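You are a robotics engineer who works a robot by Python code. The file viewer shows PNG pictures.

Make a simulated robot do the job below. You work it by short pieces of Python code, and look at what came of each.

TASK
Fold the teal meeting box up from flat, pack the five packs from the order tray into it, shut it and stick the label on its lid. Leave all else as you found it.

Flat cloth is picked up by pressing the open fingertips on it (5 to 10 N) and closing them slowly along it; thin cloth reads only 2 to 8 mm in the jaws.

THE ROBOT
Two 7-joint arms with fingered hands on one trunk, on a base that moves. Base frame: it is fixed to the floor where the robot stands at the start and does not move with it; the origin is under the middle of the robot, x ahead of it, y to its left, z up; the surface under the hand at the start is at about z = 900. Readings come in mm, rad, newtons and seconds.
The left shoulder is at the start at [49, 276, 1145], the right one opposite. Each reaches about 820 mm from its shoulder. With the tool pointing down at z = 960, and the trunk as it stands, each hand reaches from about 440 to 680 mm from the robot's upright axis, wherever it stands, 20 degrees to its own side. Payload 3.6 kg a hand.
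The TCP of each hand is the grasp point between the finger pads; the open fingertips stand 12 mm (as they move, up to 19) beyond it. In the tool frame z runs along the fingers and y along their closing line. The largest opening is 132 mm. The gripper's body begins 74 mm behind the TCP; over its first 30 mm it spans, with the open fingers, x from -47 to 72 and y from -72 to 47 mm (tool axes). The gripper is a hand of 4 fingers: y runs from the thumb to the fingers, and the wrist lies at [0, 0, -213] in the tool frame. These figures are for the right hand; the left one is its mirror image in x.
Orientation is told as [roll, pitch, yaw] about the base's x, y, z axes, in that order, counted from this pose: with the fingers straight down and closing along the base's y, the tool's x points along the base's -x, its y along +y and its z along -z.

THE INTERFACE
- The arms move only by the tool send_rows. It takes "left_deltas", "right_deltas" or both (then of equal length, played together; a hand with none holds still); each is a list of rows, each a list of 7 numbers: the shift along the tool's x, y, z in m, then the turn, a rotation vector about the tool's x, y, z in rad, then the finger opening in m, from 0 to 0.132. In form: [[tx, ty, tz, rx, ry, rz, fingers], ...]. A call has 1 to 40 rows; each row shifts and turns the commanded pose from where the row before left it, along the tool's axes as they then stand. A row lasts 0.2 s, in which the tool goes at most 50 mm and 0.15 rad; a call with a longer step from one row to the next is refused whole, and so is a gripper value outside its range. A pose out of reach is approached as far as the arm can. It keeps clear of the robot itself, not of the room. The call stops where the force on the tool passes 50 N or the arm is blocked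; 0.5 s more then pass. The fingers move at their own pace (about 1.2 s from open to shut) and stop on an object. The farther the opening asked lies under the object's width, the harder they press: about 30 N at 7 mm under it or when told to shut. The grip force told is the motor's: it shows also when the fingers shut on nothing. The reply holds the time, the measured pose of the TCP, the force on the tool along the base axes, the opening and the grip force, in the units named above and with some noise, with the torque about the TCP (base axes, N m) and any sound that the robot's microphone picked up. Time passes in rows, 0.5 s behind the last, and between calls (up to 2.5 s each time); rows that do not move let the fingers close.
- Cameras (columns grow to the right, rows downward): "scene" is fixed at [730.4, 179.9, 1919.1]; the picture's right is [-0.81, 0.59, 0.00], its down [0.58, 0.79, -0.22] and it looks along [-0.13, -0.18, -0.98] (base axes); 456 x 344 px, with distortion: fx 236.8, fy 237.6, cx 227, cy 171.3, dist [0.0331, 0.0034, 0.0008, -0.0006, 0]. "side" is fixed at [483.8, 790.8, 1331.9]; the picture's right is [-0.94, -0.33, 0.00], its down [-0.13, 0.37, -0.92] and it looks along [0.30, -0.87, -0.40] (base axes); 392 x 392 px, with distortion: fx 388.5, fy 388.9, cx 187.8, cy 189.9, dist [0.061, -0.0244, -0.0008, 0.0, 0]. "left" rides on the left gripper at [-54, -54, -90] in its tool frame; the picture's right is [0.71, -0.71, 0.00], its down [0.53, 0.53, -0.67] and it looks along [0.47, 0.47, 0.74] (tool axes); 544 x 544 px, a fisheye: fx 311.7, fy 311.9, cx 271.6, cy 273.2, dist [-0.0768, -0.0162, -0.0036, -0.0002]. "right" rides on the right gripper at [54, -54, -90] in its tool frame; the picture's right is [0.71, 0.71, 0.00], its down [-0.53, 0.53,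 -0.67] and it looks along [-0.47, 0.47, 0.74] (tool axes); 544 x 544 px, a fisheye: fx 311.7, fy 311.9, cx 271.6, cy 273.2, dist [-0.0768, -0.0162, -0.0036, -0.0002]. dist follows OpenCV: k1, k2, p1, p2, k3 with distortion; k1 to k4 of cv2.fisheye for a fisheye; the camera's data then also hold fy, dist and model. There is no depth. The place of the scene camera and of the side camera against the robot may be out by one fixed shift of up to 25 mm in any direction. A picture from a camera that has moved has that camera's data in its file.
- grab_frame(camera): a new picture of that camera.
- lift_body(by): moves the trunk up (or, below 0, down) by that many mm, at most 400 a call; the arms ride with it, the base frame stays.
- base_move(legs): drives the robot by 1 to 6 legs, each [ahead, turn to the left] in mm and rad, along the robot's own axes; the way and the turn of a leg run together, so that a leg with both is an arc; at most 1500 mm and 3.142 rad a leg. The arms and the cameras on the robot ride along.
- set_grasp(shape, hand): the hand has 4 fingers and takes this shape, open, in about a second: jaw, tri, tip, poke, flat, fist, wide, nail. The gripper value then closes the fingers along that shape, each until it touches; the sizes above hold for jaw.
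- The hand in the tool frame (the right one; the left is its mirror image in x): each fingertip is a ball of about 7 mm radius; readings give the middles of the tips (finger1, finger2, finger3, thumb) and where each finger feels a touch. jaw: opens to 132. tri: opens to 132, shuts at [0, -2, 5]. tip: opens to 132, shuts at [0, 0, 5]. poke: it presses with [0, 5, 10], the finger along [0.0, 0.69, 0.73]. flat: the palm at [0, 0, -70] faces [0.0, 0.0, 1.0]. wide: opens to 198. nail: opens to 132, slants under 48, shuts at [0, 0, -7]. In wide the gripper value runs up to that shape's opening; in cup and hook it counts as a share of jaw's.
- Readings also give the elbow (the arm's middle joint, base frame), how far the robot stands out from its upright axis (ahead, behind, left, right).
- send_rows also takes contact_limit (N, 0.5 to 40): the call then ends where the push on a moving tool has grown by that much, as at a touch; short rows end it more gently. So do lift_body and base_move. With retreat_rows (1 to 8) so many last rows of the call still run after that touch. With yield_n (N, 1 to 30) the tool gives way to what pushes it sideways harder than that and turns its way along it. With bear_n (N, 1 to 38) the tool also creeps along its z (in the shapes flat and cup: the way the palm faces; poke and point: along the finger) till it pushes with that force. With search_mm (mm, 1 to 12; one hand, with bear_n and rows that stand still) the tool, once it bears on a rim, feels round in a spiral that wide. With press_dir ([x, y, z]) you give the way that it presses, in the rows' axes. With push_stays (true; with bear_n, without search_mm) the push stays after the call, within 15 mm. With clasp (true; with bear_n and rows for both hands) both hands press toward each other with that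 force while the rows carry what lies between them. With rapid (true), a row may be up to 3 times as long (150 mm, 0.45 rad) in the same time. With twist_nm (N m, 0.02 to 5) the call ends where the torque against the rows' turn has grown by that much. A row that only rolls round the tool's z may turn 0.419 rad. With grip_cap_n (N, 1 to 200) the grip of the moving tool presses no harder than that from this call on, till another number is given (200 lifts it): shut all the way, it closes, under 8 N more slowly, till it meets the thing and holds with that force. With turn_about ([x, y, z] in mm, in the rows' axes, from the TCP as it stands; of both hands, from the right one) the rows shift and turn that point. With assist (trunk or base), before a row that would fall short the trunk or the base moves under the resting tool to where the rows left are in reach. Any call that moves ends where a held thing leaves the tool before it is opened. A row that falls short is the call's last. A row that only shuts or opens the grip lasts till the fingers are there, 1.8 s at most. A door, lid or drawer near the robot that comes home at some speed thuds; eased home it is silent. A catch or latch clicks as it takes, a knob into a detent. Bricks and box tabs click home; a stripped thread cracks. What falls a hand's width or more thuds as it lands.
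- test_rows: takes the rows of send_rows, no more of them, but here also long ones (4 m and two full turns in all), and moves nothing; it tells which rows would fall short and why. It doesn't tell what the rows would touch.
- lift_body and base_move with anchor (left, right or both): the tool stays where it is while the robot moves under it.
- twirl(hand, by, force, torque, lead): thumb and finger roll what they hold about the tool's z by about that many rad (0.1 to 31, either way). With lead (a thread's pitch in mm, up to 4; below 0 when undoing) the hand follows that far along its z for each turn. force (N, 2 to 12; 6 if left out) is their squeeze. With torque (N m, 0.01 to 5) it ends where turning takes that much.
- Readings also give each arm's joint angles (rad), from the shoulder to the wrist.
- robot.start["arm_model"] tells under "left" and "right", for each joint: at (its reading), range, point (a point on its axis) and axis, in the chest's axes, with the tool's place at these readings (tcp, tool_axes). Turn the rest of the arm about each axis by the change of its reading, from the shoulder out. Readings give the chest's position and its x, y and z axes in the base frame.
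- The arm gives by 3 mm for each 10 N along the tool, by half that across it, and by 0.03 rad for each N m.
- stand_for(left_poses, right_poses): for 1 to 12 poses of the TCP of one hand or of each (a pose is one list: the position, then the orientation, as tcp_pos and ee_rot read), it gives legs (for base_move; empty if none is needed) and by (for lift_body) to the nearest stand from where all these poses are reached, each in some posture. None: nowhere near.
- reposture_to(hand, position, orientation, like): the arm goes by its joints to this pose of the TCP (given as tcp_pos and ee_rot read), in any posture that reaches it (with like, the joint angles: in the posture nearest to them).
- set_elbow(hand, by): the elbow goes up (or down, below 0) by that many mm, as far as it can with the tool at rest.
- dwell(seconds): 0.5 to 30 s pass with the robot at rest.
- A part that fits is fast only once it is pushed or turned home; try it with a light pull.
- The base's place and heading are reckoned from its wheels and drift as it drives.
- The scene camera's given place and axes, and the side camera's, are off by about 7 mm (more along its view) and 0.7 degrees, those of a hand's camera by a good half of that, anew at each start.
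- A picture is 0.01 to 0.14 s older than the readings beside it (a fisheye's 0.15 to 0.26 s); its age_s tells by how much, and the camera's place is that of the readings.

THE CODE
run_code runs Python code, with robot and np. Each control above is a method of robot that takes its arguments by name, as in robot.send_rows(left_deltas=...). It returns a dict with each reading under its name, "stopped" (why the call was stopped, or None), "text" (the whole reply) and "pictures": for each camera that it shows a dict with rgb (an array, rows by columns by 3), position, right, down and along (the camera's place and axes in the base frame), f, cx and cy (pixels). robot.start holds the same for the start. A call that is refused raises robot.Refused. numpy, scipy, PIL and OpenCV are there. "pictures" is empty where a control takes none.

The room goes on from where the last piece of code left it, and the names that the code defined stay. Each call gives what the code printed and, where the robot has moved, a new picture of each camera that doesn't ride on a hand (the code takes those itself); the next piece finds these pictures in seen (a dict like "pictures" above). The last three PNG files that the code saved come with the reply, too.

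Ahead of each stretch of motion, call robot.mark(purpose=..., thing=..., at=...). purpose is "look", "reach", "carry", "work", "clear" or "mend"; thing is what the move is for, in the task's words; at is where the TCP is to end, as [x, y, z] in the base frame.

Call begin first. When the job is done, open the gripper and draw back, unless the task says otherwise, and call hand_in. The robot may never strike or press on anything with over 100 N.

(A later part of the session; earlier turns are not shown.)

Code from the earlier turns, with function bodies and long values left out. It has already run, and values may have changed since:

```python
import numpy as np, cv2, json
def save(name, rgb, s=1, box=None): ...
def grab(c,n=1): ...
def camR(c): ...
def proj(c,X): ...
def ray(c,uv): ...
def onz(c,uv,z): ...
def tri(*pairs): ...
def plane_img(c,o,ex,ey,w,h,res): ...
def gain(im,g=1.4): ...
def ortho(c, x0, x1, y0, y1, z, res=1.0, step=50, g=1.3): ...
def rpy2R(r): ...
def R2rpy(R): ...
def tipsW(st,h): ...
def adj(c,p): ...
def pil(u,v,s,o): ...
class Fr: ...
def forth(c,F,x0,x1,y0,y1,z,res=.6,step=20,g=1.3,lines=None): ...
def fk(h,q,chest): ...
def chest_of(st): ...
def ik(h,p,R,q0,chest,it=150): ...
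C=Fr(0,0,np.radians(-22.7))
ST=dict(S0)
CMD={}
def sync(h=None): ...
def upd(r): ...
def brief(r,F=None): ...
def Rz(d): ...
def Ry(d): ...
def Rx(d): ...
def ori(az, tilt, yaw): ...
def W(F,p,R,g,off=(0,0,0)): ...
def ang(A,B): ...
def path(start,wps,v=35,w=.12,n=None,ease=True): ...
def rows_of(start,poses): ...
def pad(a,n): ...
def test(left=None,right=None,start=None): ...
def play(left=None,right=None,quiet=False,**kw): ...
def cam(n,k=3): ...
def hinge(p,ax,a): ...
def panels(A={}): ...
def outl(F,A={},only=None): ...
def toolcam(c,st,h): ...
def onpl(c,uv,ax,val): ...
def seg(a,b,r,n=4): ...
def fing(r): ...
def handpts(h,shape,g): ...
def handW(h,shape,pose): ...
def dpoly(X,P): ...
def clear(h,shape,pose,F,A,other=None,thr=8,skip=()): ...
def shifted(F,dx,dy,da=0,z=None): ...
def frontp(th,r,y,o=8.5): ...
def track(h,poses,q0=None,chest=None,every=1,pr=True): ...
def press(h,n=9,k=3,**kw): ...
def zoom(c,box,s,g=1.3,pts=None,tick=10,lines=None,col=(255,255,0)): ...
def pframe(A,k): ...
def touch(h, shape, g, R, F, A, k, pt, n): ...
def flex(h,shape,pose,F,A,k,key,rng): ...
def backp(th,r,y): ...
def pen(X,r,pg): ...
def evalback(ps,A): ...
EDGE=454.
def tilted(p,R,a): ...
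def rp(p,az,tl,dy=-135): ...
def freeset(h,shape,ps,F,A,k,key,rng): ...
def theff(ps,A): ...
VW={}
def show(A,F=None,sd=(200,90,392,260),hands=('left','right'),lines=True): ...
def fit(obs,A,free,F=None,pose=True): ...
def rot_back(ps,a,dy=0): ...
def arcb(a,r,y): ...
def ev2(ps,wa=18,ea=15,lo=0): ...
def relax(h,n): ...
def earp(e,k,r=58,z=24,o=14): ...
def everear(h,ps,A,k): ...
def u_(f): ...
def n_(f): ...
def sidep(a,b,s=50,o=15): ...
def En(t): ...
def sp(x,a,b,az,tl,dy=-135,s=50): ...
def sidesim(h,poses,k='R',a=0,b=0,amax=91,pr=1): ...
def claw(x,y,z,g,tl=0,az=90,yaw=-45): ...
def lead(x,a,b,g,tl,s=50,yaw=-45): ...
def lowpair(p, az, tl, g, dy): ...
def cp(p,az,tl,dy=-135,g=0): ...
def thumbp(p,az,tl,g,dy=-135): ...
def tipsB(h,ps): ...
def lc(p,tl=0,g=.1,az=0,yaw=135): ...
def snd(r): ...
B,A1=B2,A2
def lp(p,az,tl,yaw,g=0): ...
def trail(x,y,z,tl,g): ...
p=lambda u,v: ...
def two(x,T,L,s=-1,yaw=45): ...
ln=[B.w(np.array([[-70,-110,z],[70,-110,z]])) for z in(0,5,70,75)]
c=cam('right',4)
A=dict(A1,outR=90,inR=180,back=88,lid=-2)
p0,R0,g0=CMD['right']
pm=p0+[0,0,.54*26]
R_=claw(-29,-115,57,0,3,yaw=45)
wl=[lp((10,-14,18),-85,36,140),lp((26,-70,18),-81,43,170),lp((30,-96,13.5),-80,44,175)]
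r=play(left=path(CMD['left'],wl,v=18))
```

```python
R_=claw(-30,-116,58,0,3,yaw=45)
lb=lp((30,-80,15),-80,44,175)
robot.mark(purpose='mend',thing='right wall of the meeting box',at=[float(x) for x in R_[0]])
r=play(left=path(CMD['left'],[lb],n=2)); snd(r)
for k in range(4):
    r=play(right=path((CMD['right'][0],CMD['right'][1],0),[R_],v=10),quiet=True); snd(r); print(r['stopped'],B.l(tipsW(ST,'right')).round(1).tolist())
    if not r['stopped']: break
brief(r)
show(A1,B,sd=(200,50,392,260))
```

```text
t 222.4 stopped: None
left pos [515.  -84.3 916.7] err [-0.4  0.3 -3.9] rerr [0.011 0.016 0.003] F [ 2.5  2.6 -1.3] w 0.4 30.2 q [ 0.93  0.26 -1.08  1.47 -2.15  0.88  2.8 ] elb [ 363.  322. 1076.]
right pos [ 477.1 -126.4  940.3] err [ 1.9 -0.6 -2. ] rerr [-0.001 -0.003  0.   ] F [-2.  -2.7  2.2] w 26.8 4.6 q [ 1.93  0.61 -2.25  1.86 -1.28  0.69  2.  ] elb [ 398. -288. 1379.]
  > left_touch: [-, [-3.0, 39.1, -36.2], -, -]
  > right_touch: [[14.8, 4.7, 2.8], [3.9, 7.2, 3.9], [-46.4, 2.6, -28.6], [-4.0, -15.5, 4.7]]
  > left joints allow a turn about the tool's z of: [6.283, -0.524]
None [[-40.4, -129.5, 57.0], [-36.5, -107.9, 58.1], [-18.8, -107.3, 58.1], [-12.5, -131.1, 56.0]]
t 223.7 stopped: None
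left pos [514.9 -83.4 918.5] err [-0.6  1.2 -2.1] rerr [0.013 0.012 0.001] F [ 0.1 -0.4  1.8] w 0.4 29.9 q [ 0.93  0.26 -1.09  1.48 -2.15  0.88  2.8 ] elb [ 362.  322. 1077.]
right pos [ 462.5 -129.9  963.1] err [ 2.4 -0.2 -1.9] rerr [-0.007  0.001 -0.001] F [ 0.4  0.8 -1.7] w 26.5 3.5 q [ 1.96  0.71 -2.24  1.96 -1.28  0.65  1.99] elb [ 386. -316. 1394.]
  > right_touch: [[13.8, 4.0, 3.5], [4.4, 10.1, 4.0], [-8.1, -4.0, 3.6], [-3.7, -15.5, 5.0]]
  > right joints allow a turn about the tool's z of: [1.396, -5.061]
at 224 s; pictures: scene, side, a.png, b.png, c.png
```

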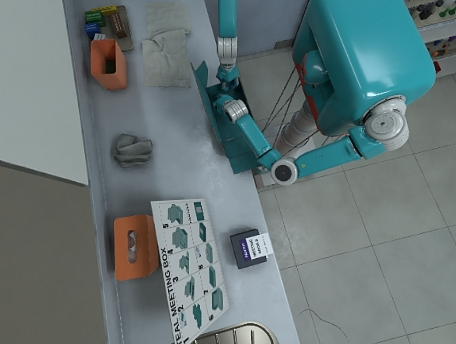

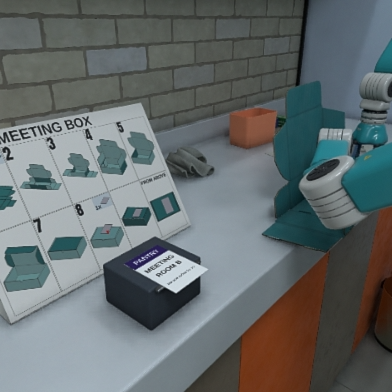

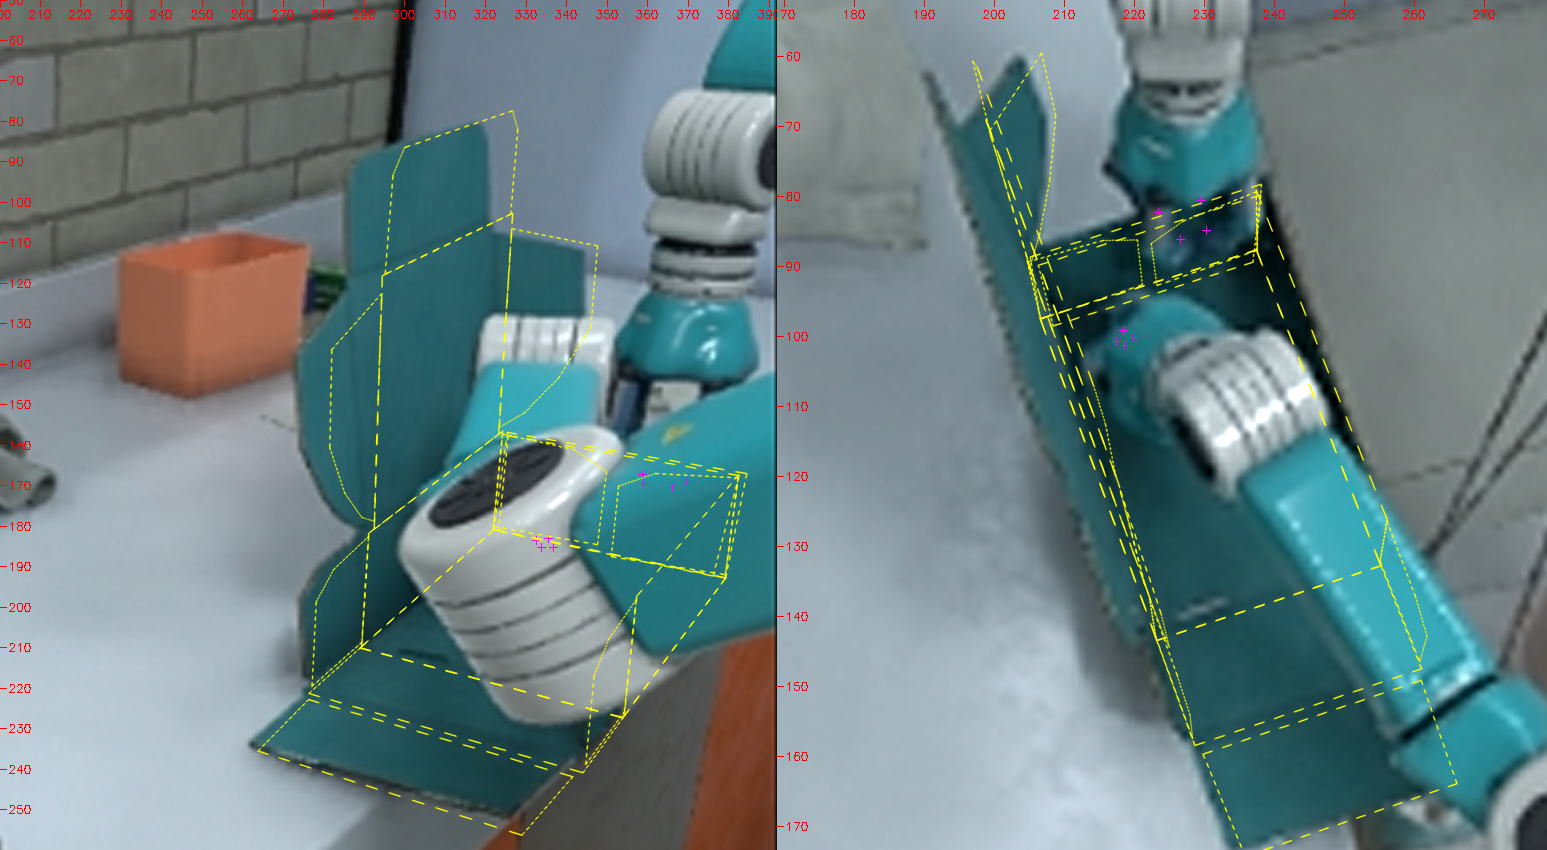

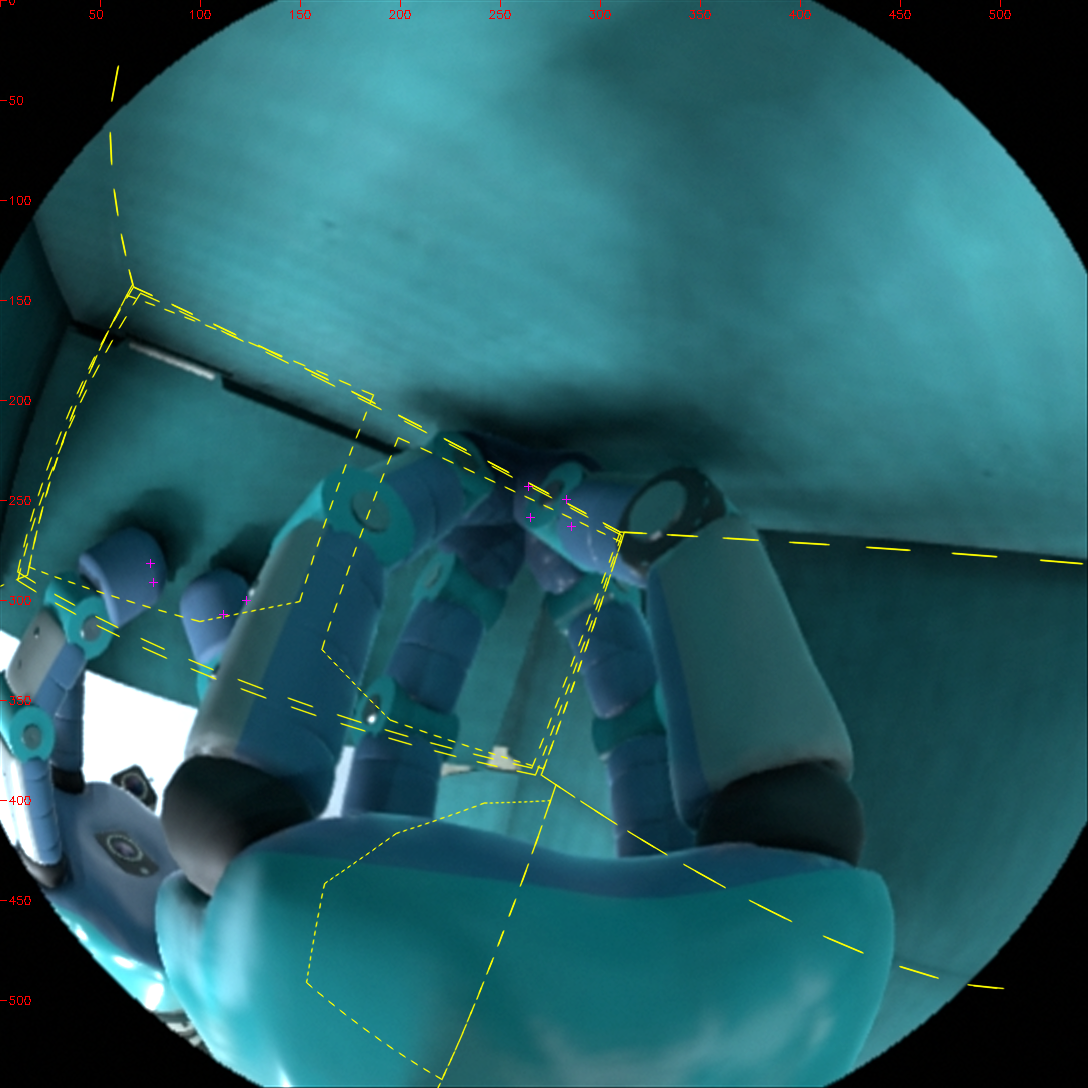

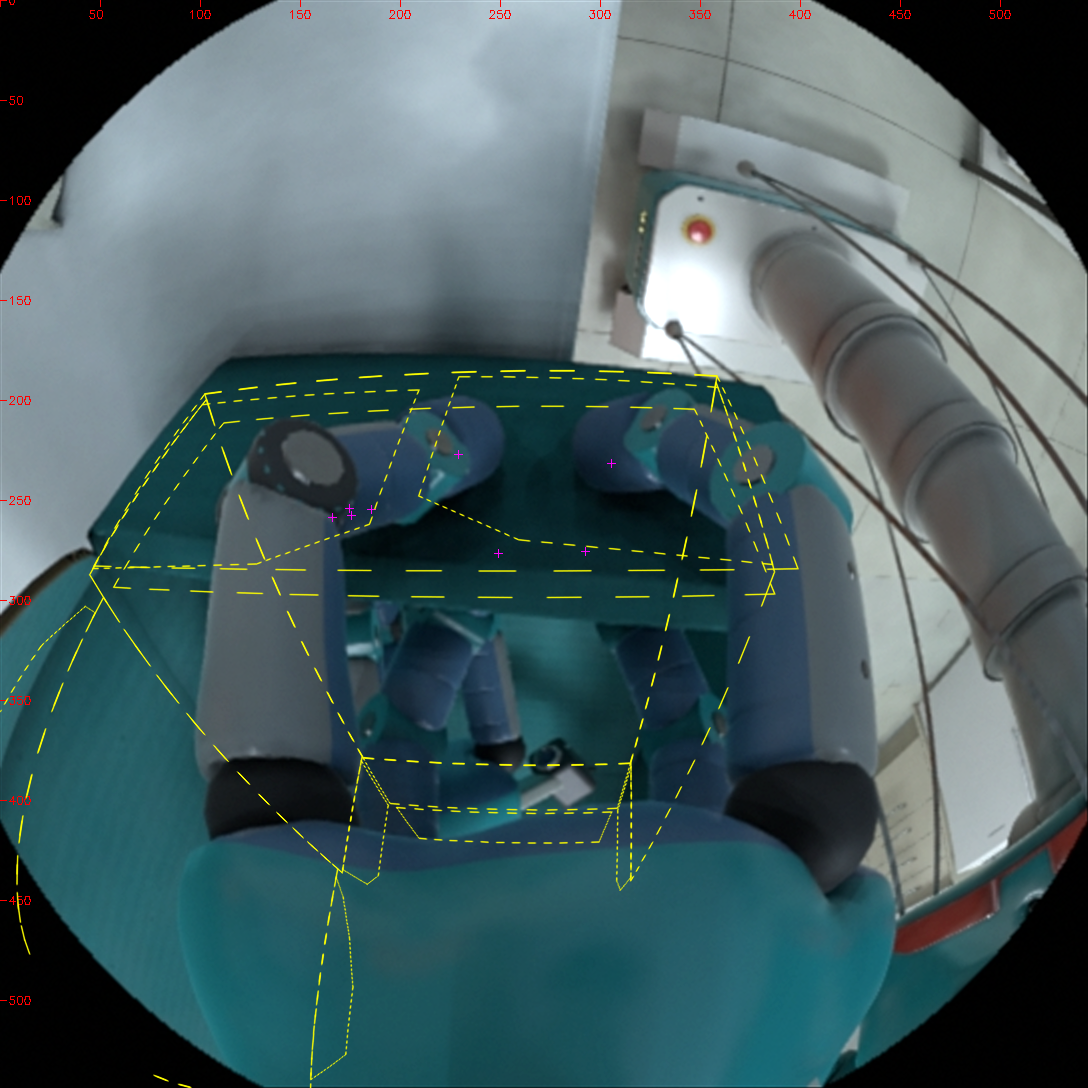

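```python
import inspect
names=['Fr','shifted','ori','W','rp','cp','lp','lc','claw','lead','trail','two','thumbp','lowpair','sidep','sp','earp','tipsB','tipsW','path','pad','test','play','press','relax','sync','upd','brief','snd','track','panels','clear','cam','proj','onz','tri','ray','zoom','forth','save','show','fit']
show(A1)
print(tipsB('left') if False else '')
```

```text
at 224 s; pictures: a.png, b.png, c.png
```

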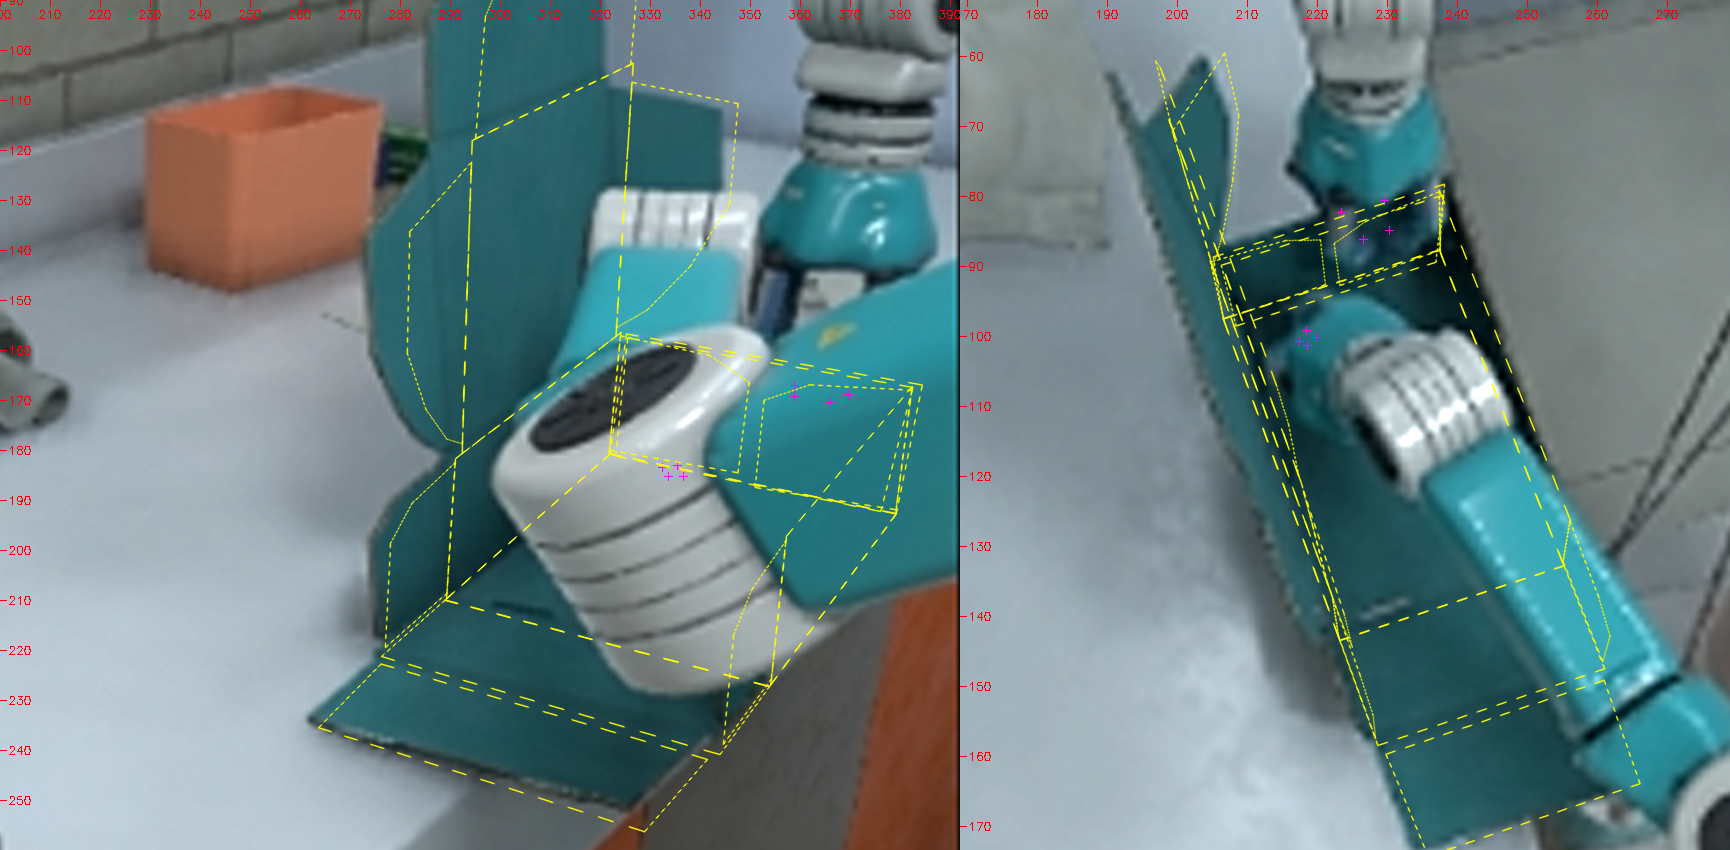

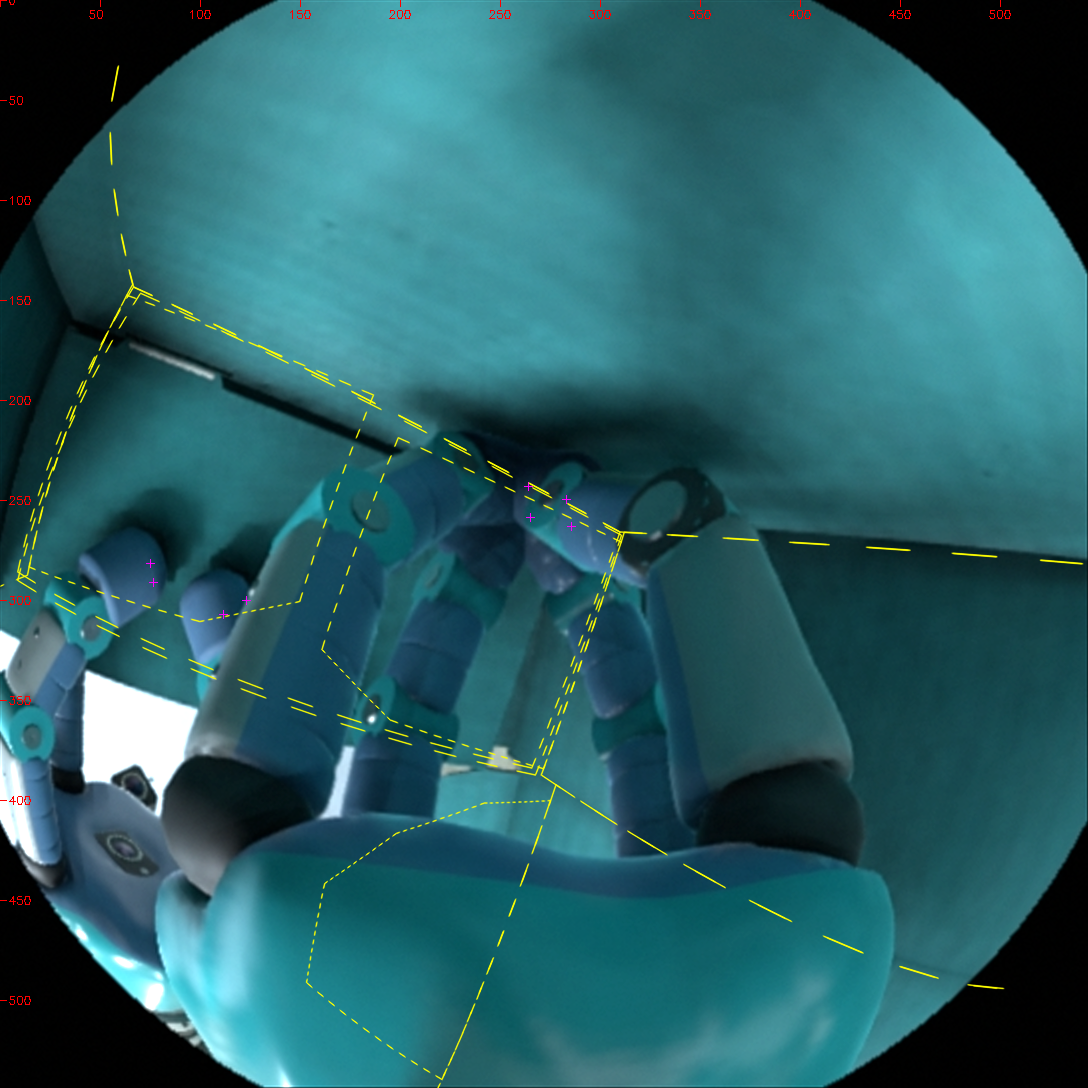

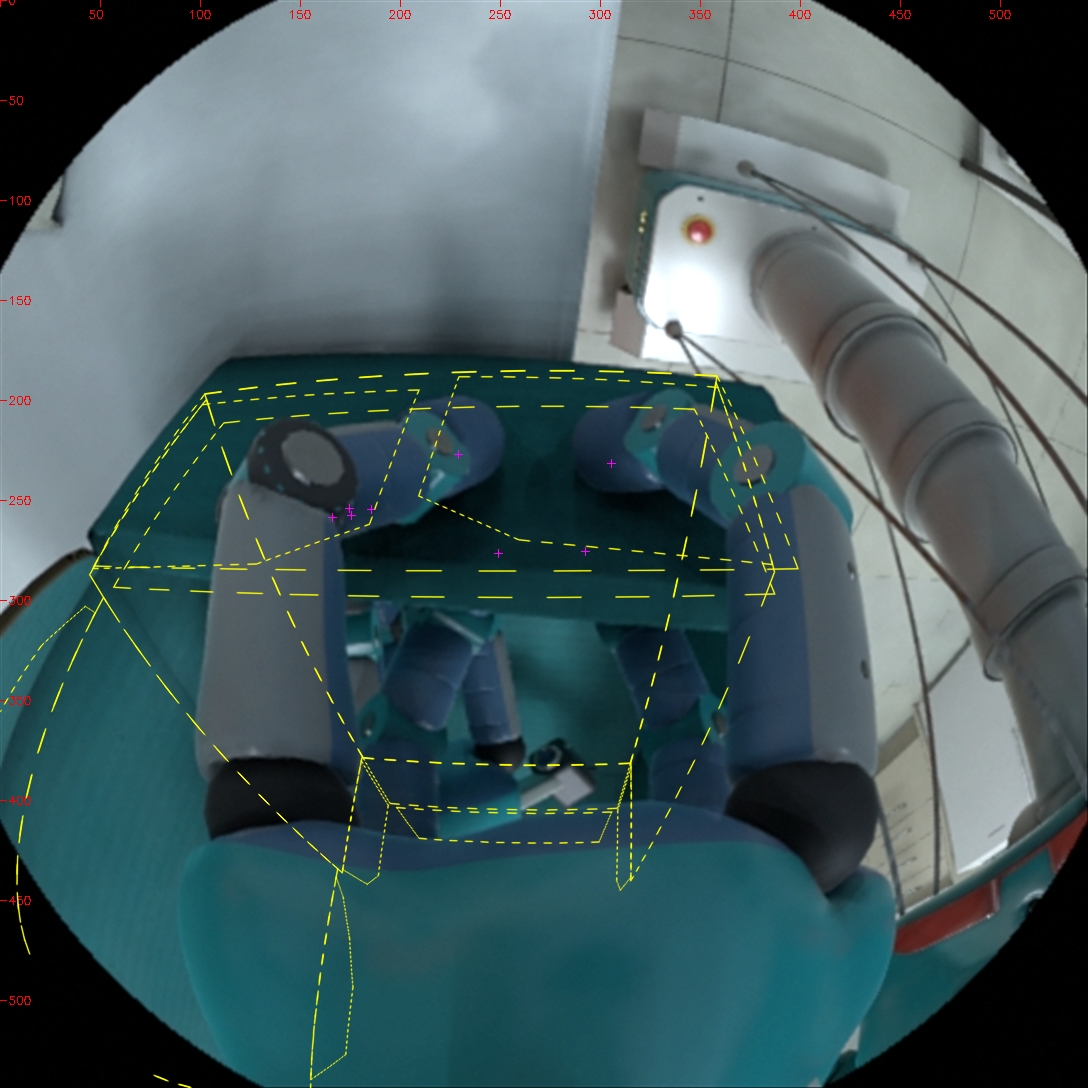

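```python
p,R,g=CMD['right']; gr=(p-[0,0,6.5],R,g)
gl=lp((30,-94,12.5),-80,44,175)
print(clear('left','jaw',gl,B,A1,other=('right','jaw',gr)))
robot.mark(purpose='work',thing='right inner panel of the box',at=[float(x) for x in gl[0]])
r=play(left=path(CMD['left'],[gl],n=4),right=path(CMD['right'],[gr],n=4)); snd(r)
show(A1)
```

```text
{'floor': (0, 'tip3'), 'inR': (2, 'tip1'), 'counter': (3, 'tip3'), 'hand': (24, 'f1', 'f2')}
t 225.0 stopped: None
left pos [517.7 -96.9 915. ] err [ 1.   1.6 -3.1] rerr [ 0.012  0.013 -0.001] F [0.8 1.  1.7] w 0.4 29.6 q [ 0.94  0.22 -1.09  1.42 -2.16  0.87  2.8 ] elb [ 361.  309. 1078.]
right pos [ 462.4 -129.6  957. ] err [ 2.4  0.1 -1.5] rerr [-0.007  0.002 -0.004] F [-1.1 -1.8 -0.7] w 26.8 3.2 q [ 1.95  0.7  -2.24  1.96 -1.29  0.64  2.  ] elb [ 390. -314. 1392.]
  > right_touch: [[15.2, 4.0, 4.7], [5.2, 8.6, 3.8], [-8.4, -4.4, 5.0], [-4.1, -16.3, 4.2]]
  > left joints allow a turn about the tool's z of: [6.283, -0.524]
  > right joints allow a turn about the tool's z of: [1.396, -5.061]
at 225 s; pictures: scene, side, a.png, b.png, c.png
```

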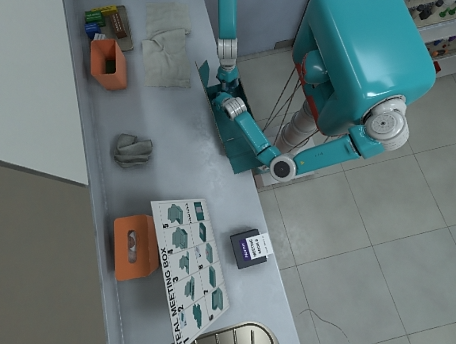

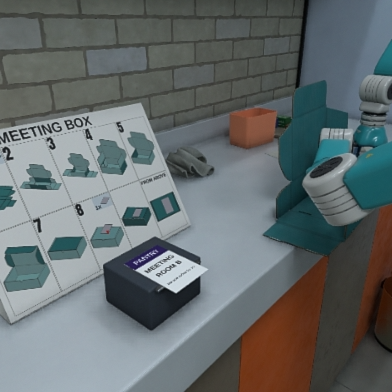

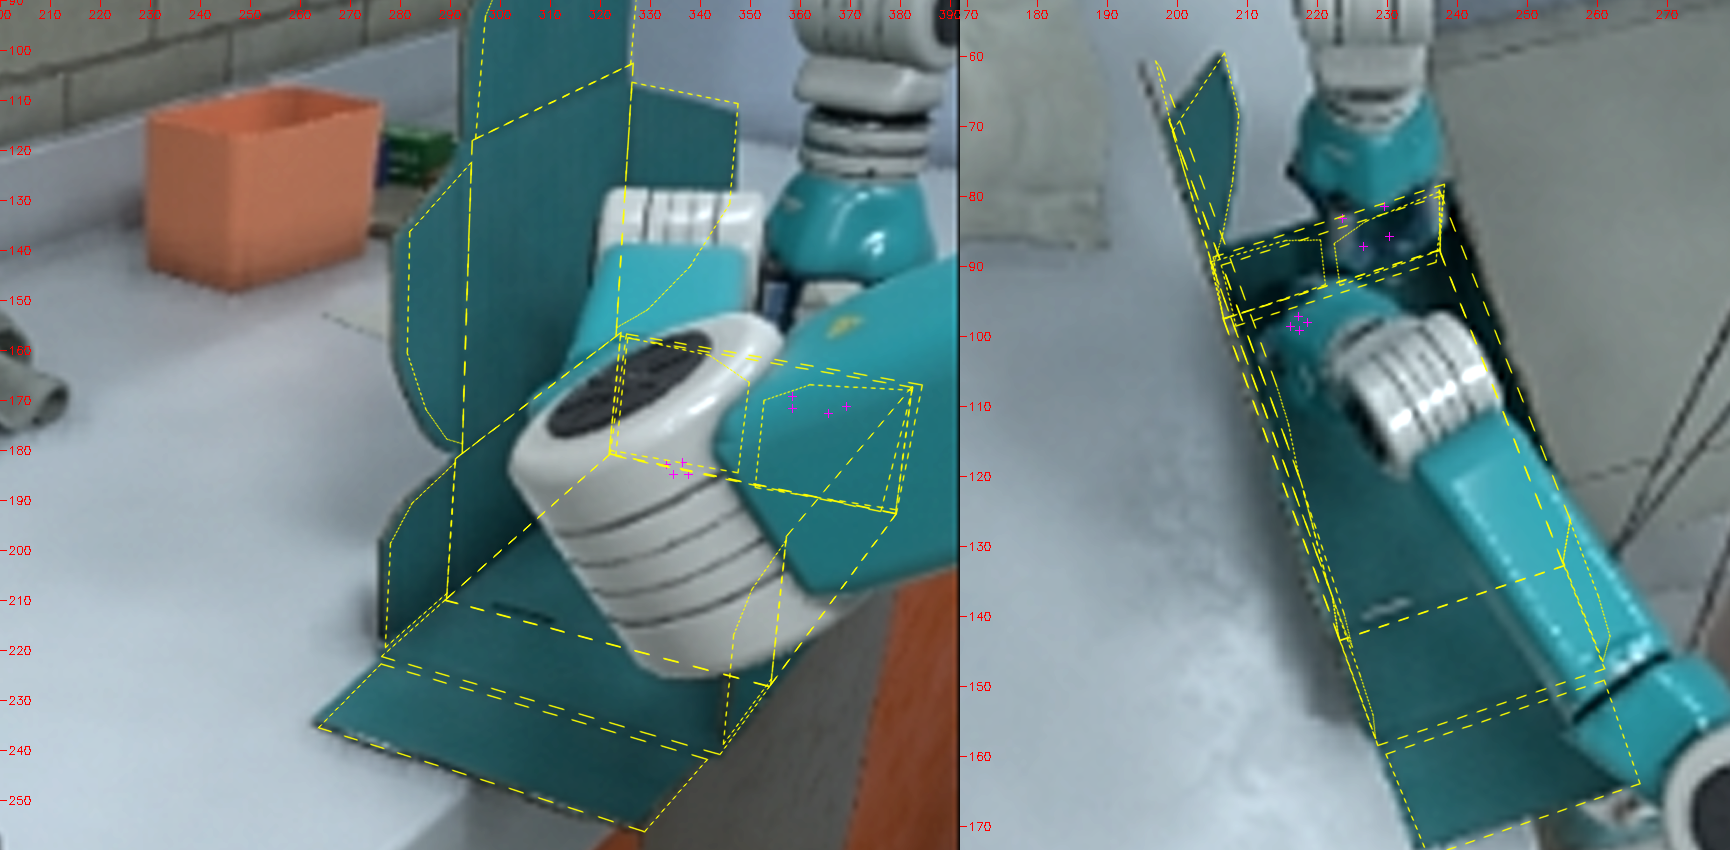

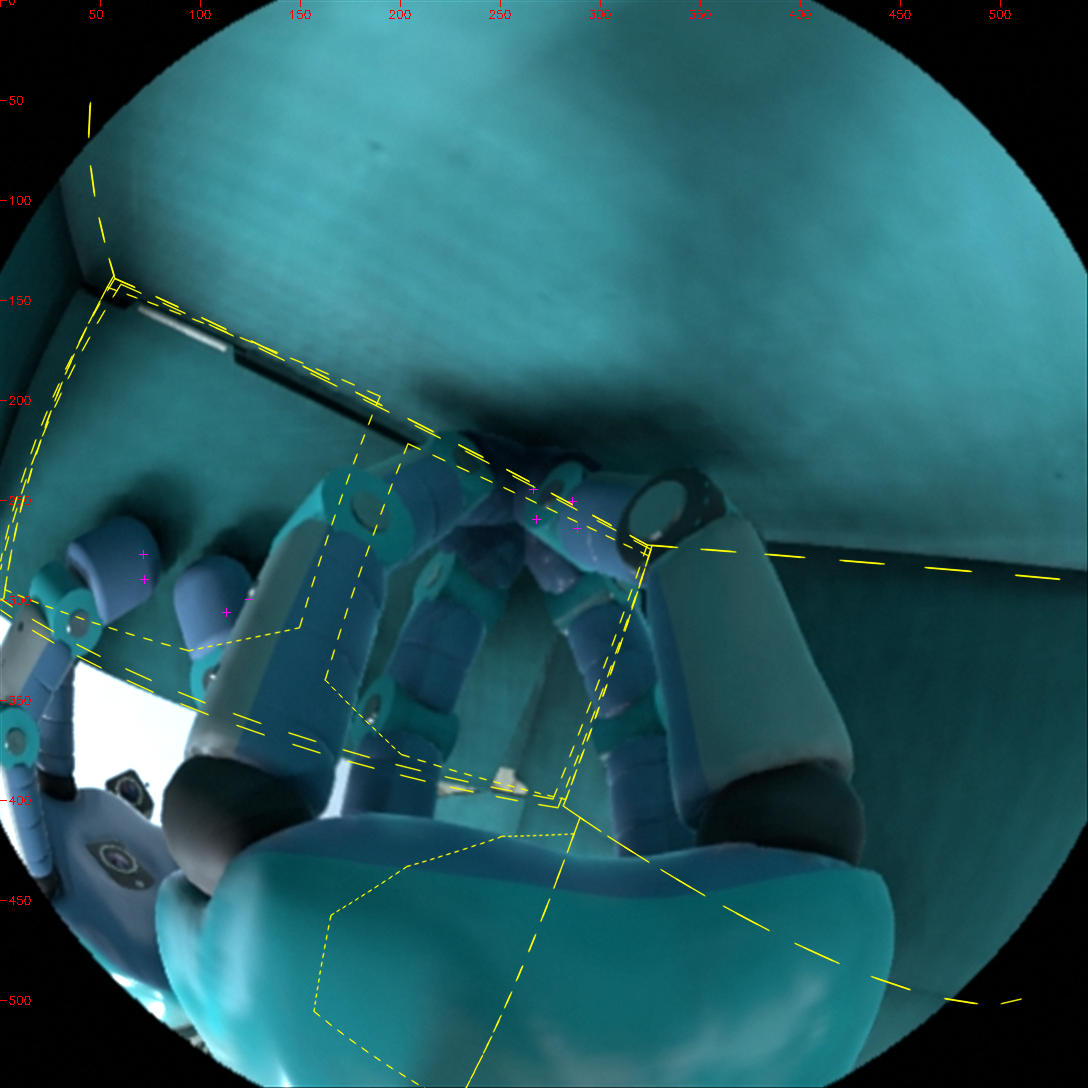

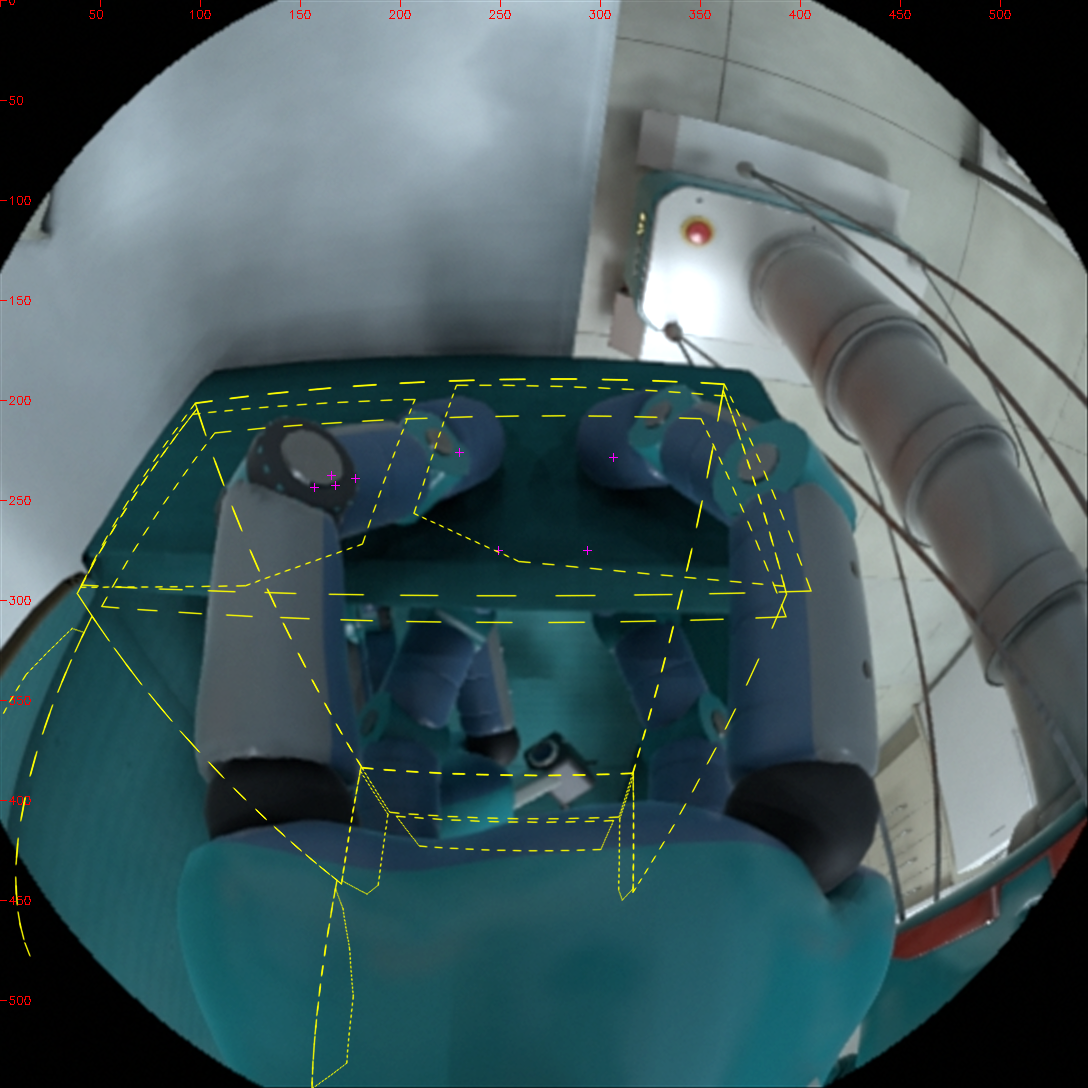

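```python
obs=[('r',213,370,'outR',1),('r',750,372,'outR',0),('r',85,555,'outR',2),('r',450,357,'outR',(0,1)),
('l',770,542,'floor',(1,2)),('l',1087,572,'floor',(1,2)),('l',62,190,'floor',(0,3)),('l',80,280,'floor',(0,3)),
('d',313,722,'inL',2),('d',637,818,'inL',3)]
B2,A2=fit(obs,A1,['outR'])
c=VW['l'][0]
save('a.png',zoom(c,(20,110,240,250),6,g=2.2,tick=10))
c=cam('left',6)
save('b.png',zoom(c,(20,120,140,200),10,g=2.2,tick=10))
save('c.png',zoom(c,(200,280,330,430),7,g=1.8,tick=10))
```

```text
shift [-4.5 -6.9 -2.1] {'outR': 90.0} C [475.  -18.4 902. ] 3.4
res [[-1.0, 0.7], [1.7, 0.2], [0.2, -0.1], [0.0, 0.0], [-0.3, 0.0], [-0.1, 0.0], [-1.3, 0.0], [-1.6, 0.0], [1.3, -2.1], [-0.6, 1.1]]
at 225 s; pictures: a.png, b.png, c.png
```

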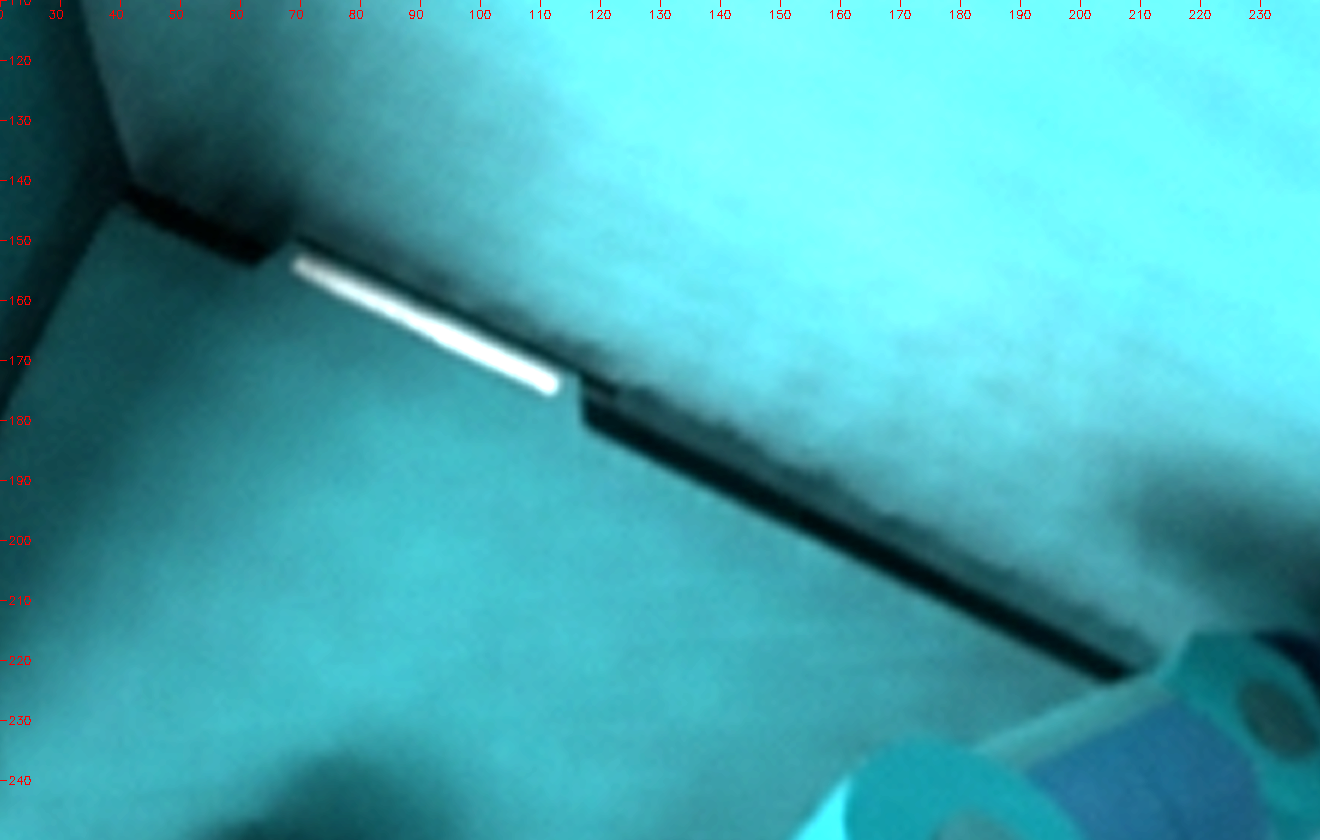

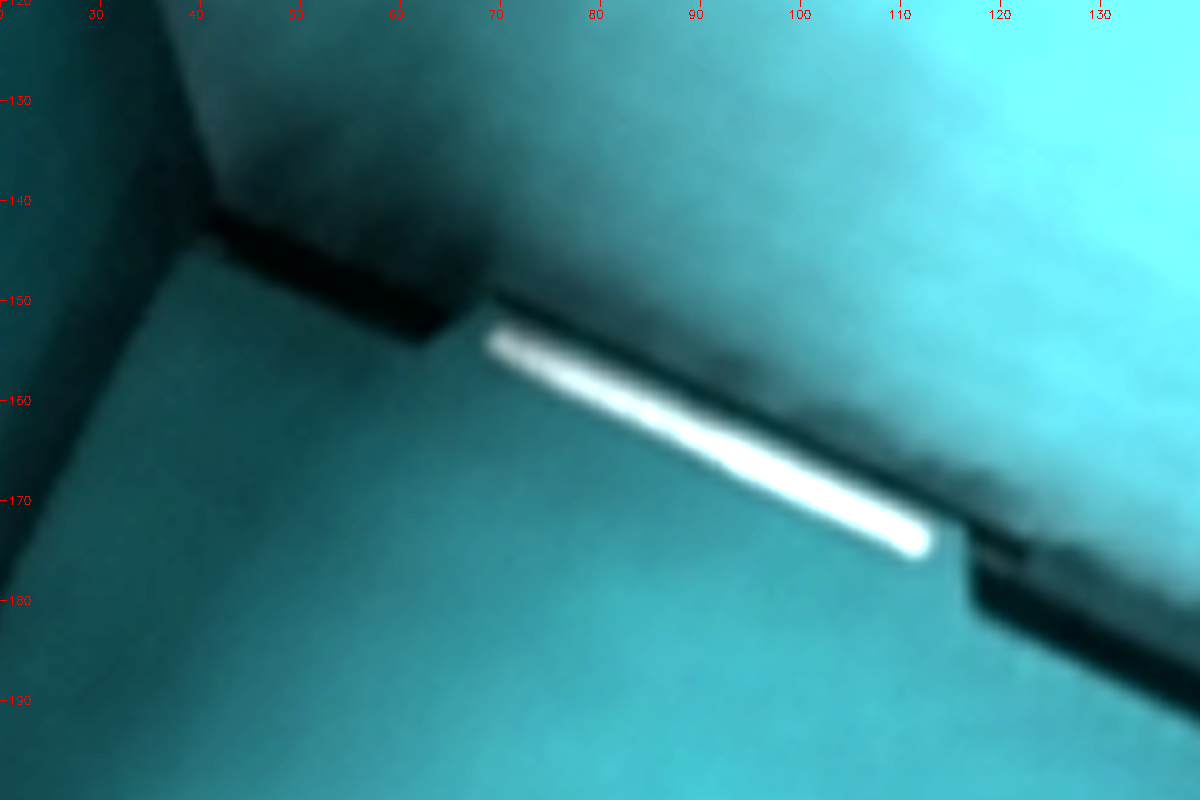

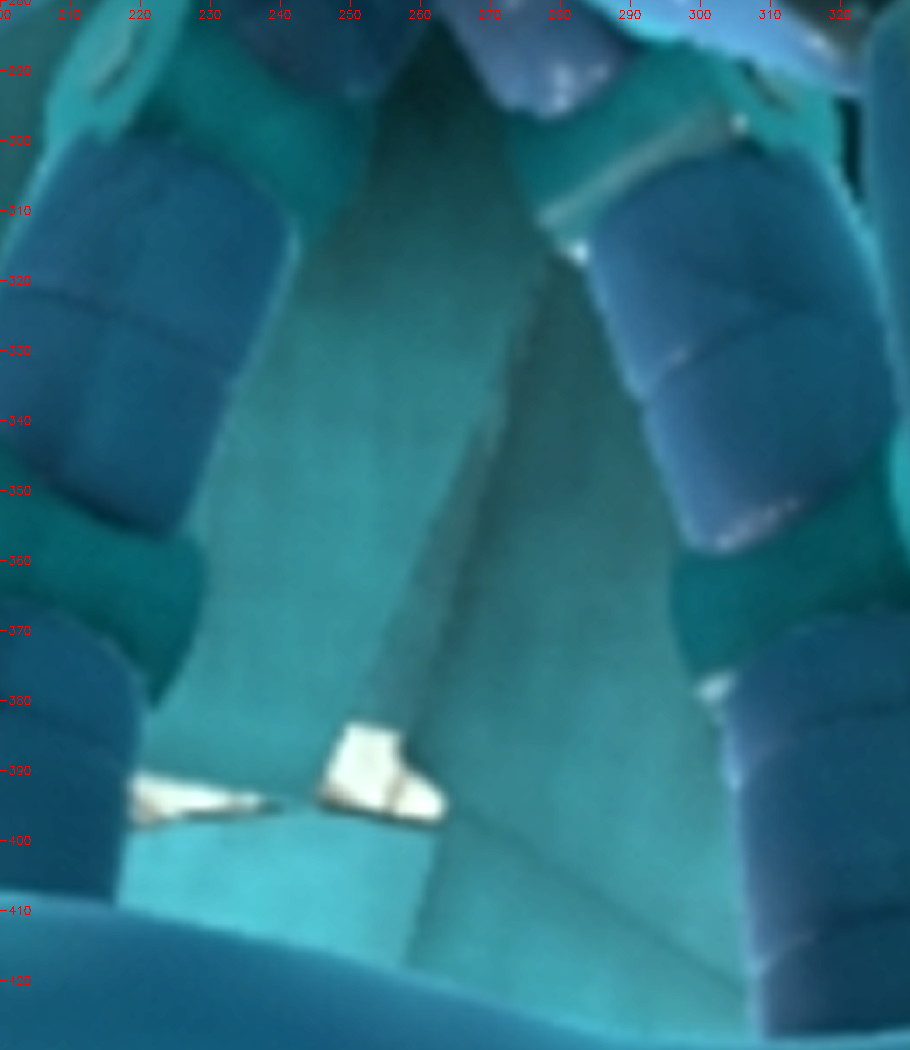

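```python
B=B2; A1=dict(A2)
print('right tips',B.l(tipsW(ST,'right')).round(1)); print('left tips',B.l(tipsW(ST,'left')).round(1))
def top(x,y,z,tl,g=0,yaw=45):
    hs=(g*500+7)/np.sqrt(2); t=np.radians(tl)
    return claw(x,y+hs*np.cos(t),z+hs*np.sin(t),g,tl,yaw=yaw)
gl=lp((32,-98,11.5),-80,44,175)
print(tipsB('left',gl), clear('left','jaw',gl,B,A1,other=('right','jaw',CMD['right'])))
for x in(-20,-12,-5):
  for tl in(20,28):
    gr=top(x,-113,84,tl); print(x,tl,tipsB('right',gr).tolist(),clear('right','jaw',gr,B,A1,other=('left','jaw',gl),thr=20))
print('edge x at y=-113', (EDGE-C.l(B.w([0,-113,0]))[0]))
```

```text
right tips [[ -31.6 -123.9   50.2]
 [ -28.3 -101.8   52. ]
 [ -10.4 -100.6   51.3]
 [  -3.6 -124.1   49.9]]
left tips [[ 32.8 -84.5   7.8]
 [ 38.2 -88.7  12. ]
 [ 44.8 -83.8  10.9]
 [ 39.9 -81.4   7.2]]
[[  25.  -98.   10.]
 [  31. -103.   16.]
 [  39.  -98.   13.]
 [  33.  -93.    7.]] {'floor': (-1, 'tip3'), 'ebR': (5, 'tip1'), 'outR': (7, 'tip1'), 'inR': (-2, 'tip1'), 'counter': (2, 'tip3'), 'hand': (13, 'f1', 'f2')}
-20 20 [[-25.0, -113.0, 84.0], [-25.0, -104.0, 87.0], [-15.0, -104.0, 87.0], [-15.0, -113.0, 84.0]] {'efR': (13, 'tip0'), 'outR': (4, 'tip3'), 'inR': (3, 'tip0'), 'hand': (30, 'tip2', 'f1')}
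-20 28 [[-25.0, -113.0, 84.0], [-25.0, -104.0, 89.0], [-15.0, -104.0, 89.0], [-15.0, -113.0, 84.0]] {'efR': (13, 'tip0'), 'outR': (4, 'tip0'), 'inR': (3, 'tip0'), 'wR': (18, 'body'), 'hand': (30, 'tip2', 'f1')}
-12 20 [[-17.0, -113.0, 84.0], [-17.0, -104.0, 87.0], [-7.0, -104.0, 87.0], [-7.0, -113.0, 84.0]] {'efR': (14, 'tip0'), 'outR': (4, 'tip3'), 'inR': (3, 'tip0'), 'wR': (12, 'body'), 'hand': (24, 'tip2', 'f1')}
-12 28 [[-17.0, -113.0, 84.0], [-17.0, -104.0, 89.0], [-7.0, -104.0, 89.0], [-7.0, -113.0, 84.0]] {'efR': (14, 'tip0'), 'outR': (4, 'tip0'), 'inR': (3, 'tip0'), 'wR': (10, 'body'), 'hand': (24, 'tip2', 'f1')}
-5 20 [[-10.0, -113.0, 84.0], [-10.0, -104.0, 87.0], [-0.0, -104.0, 87.0], [-0.0, -113.0, 84.0]] {'efR': (17, 'tip0'), 'ebR': (18, 'tip3'), 'outR': (4, 'tip3'), 'inR': (3, 'tip0'), 'wR': (5, 'body'), 'hand': (19, 'tip2', 'f1')}
-5 28 [[-10.0, -113.0, 84.0], [-10.0, -104.0, 89.0], [-0.0, -104.0, 89.0], [-0.0, -113.0, 84.0]] {'efR': (17, 'tip0'), 'ebR': (18, 'tip3'), 'outR': (4, 'tip0'), 'inR': (3, 'tip0'), 'wR': (3, 'body'), 'hand': (20, 'tip2', 'f1')}
edge x at y=-113 -27.701886360265917
at 225 s; pictures: none, as the robot has not moved
```

```python
gl=lp((35,-95.5,12.5),-80,44,175)
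robot.mark(purpose='work',thing='right inner panel of the box',at=[float(x) for x in gl[0]])
r=play(left=path(CMD['left'],[gl],n=3),quiet=True); print(r['stopped'])
r=press('left',14)
print('left tips',B.l(tipsW(ST,'left')).round(1)); print('right tips',B.l(tipsW(ST,'right')).round(1))
p0=CMD['right']; pl=B.l(p0[0]); print(pl)
w1=(p0[0],p0[1],.040)
w2=claw(-19,-113,92,.040,12,yaw=45)
w3=top(-17,-112,92,22)
w4=top(-17,-112,85,22)
PR=path(p0,[w1],n=2)+path(w1,[w2,w3,w4],v=20)
for k,ps in enumerate(PR): print(k,tipsB('right',ps)[[0,1]].tolist(),round(ps[2],3),clear('right','jaw',ps,B,A1,other=('left','jaw',CMD['left'])))
test(right=PR)
c=cam('left',4); save('a.png',zoom(c,(0,100,330,330),4,g=2,tick=10))
```

```text
None
t 226.9 stopped: None
left pos [ 515.6 -107.1  916. ] err [ 0.8  1.1 -2.1] rerr [0.006 0.008 0.004] F [ 0.4  4.3 13.3] w 0.4 30.3 q [ 0.96  0.19 -1.09  1.38 -2.12  0.86  2.74] elb [ 365.  300. 1079.]
right pos [ 462.2 -129.5  956.6] err [ 2.1  0.2 -1.9] rerr [-0.007  0.001 -0.001] F [-0.7 -2.5 -2.4] w 25.9 4.7 q [ 1.95  0.7  -2.24  1.95 -1.3   0.64  2.  ] elb [ 390. -314. 1392.]
  > left_mean force: [1.27, 2.7, 8.75]
  > left_still pressing with: 14
  > left_touch: [-, [0.2, 23.4, -0.8], -, -]
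  > right_mean force: [-1.53, -1.65, -2.46]
  > right_touch: [[14.9, 2.8, 3.5], [4.5, 7.7, 3.1], [-6.9, -4.4, 3.1], [-4.4, -16.1, 3.6]]
  > left joints allow a turn about the tool's z of: [6.283, -0.524]
left tips [[ 30.  -94.5   8.8]
 [ 35.2 -98.8  13. ]
 [ 42.  -94.1  12. ]
 [ 37.2 -91.5   8.2]]
right tips [[ -31.1 -122.9   49.7]
 [ -27.6 -103.6   51.6]
 [ -11.1 -101.6   51.6]
 [  -4.9 -123.2   50. ]]
[ -21.519 -110.214   56.493]
0 [[-33.0, -122.0, 51.0], [-34.0, -98.0, 52.0]] 0.02 {'efR': (-3, 'tip3'), 'outR': (-5, 'tip3'), 'inR': (3, 'f3'), 'hand': (8, 'f2', 'f1')}
1 [[-40.0, -130.0, 51.0], [-41.0, -92.0, 52.0]] 0.04 {'efR': (4, 'tip3'), 'ebR': (7, 'tip3'), 'outR': (2, 'tip3'), 'hand': (0, 'f2', 'f1')}
2 [[-40.0, -131.0, 59.0], [-41.0, -93.0, 62.0]] 0.04 {'efR': (6, 'tip0'), 'ebR': (8, 'tip3'), 'outR': (3, 'tip3'), 'hand': (4, 'f2', 'f1')}
3 [[-39.0, -132.0, 76.0], [-39.0, -94.0, 80.0]] 0.04 {'outR': (5, 'tip3'), 'hand': (15, 'f2', 'body')}
4 [[-38.0, -132.0, 88.0], [-38.0, -94.0, 96.0]] 0.04 {'hand': (21, 'tip2', 'f1')}
5 [[-30.0, -122.0, 89.0], [-30.0, -98.0, 97.0]] 0.021 {'hand': (27, 'tip2', 'body')}
6 [[-22.0, -112.0, 91.0], [-22.0, -103.0, 95.0]] 0.0 {}
7 [[-22.0, -112.0, 85.0], [-22.0, -103.0, 89.0]] 0.0 {'outR': (5, 'tip0'), 'inR': (4, 'tip0')}
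TEST 8 every row is in reach
right fingertips at the last pose, as now bent (base frame): [[365.0, -304.0, 984.0], [376.0, -288.0, 992.0], [391.0, -293.0, 992.0], [390.0, -314.0, 983.0]]
at 227 s; pictures: scene, side, a.png
```

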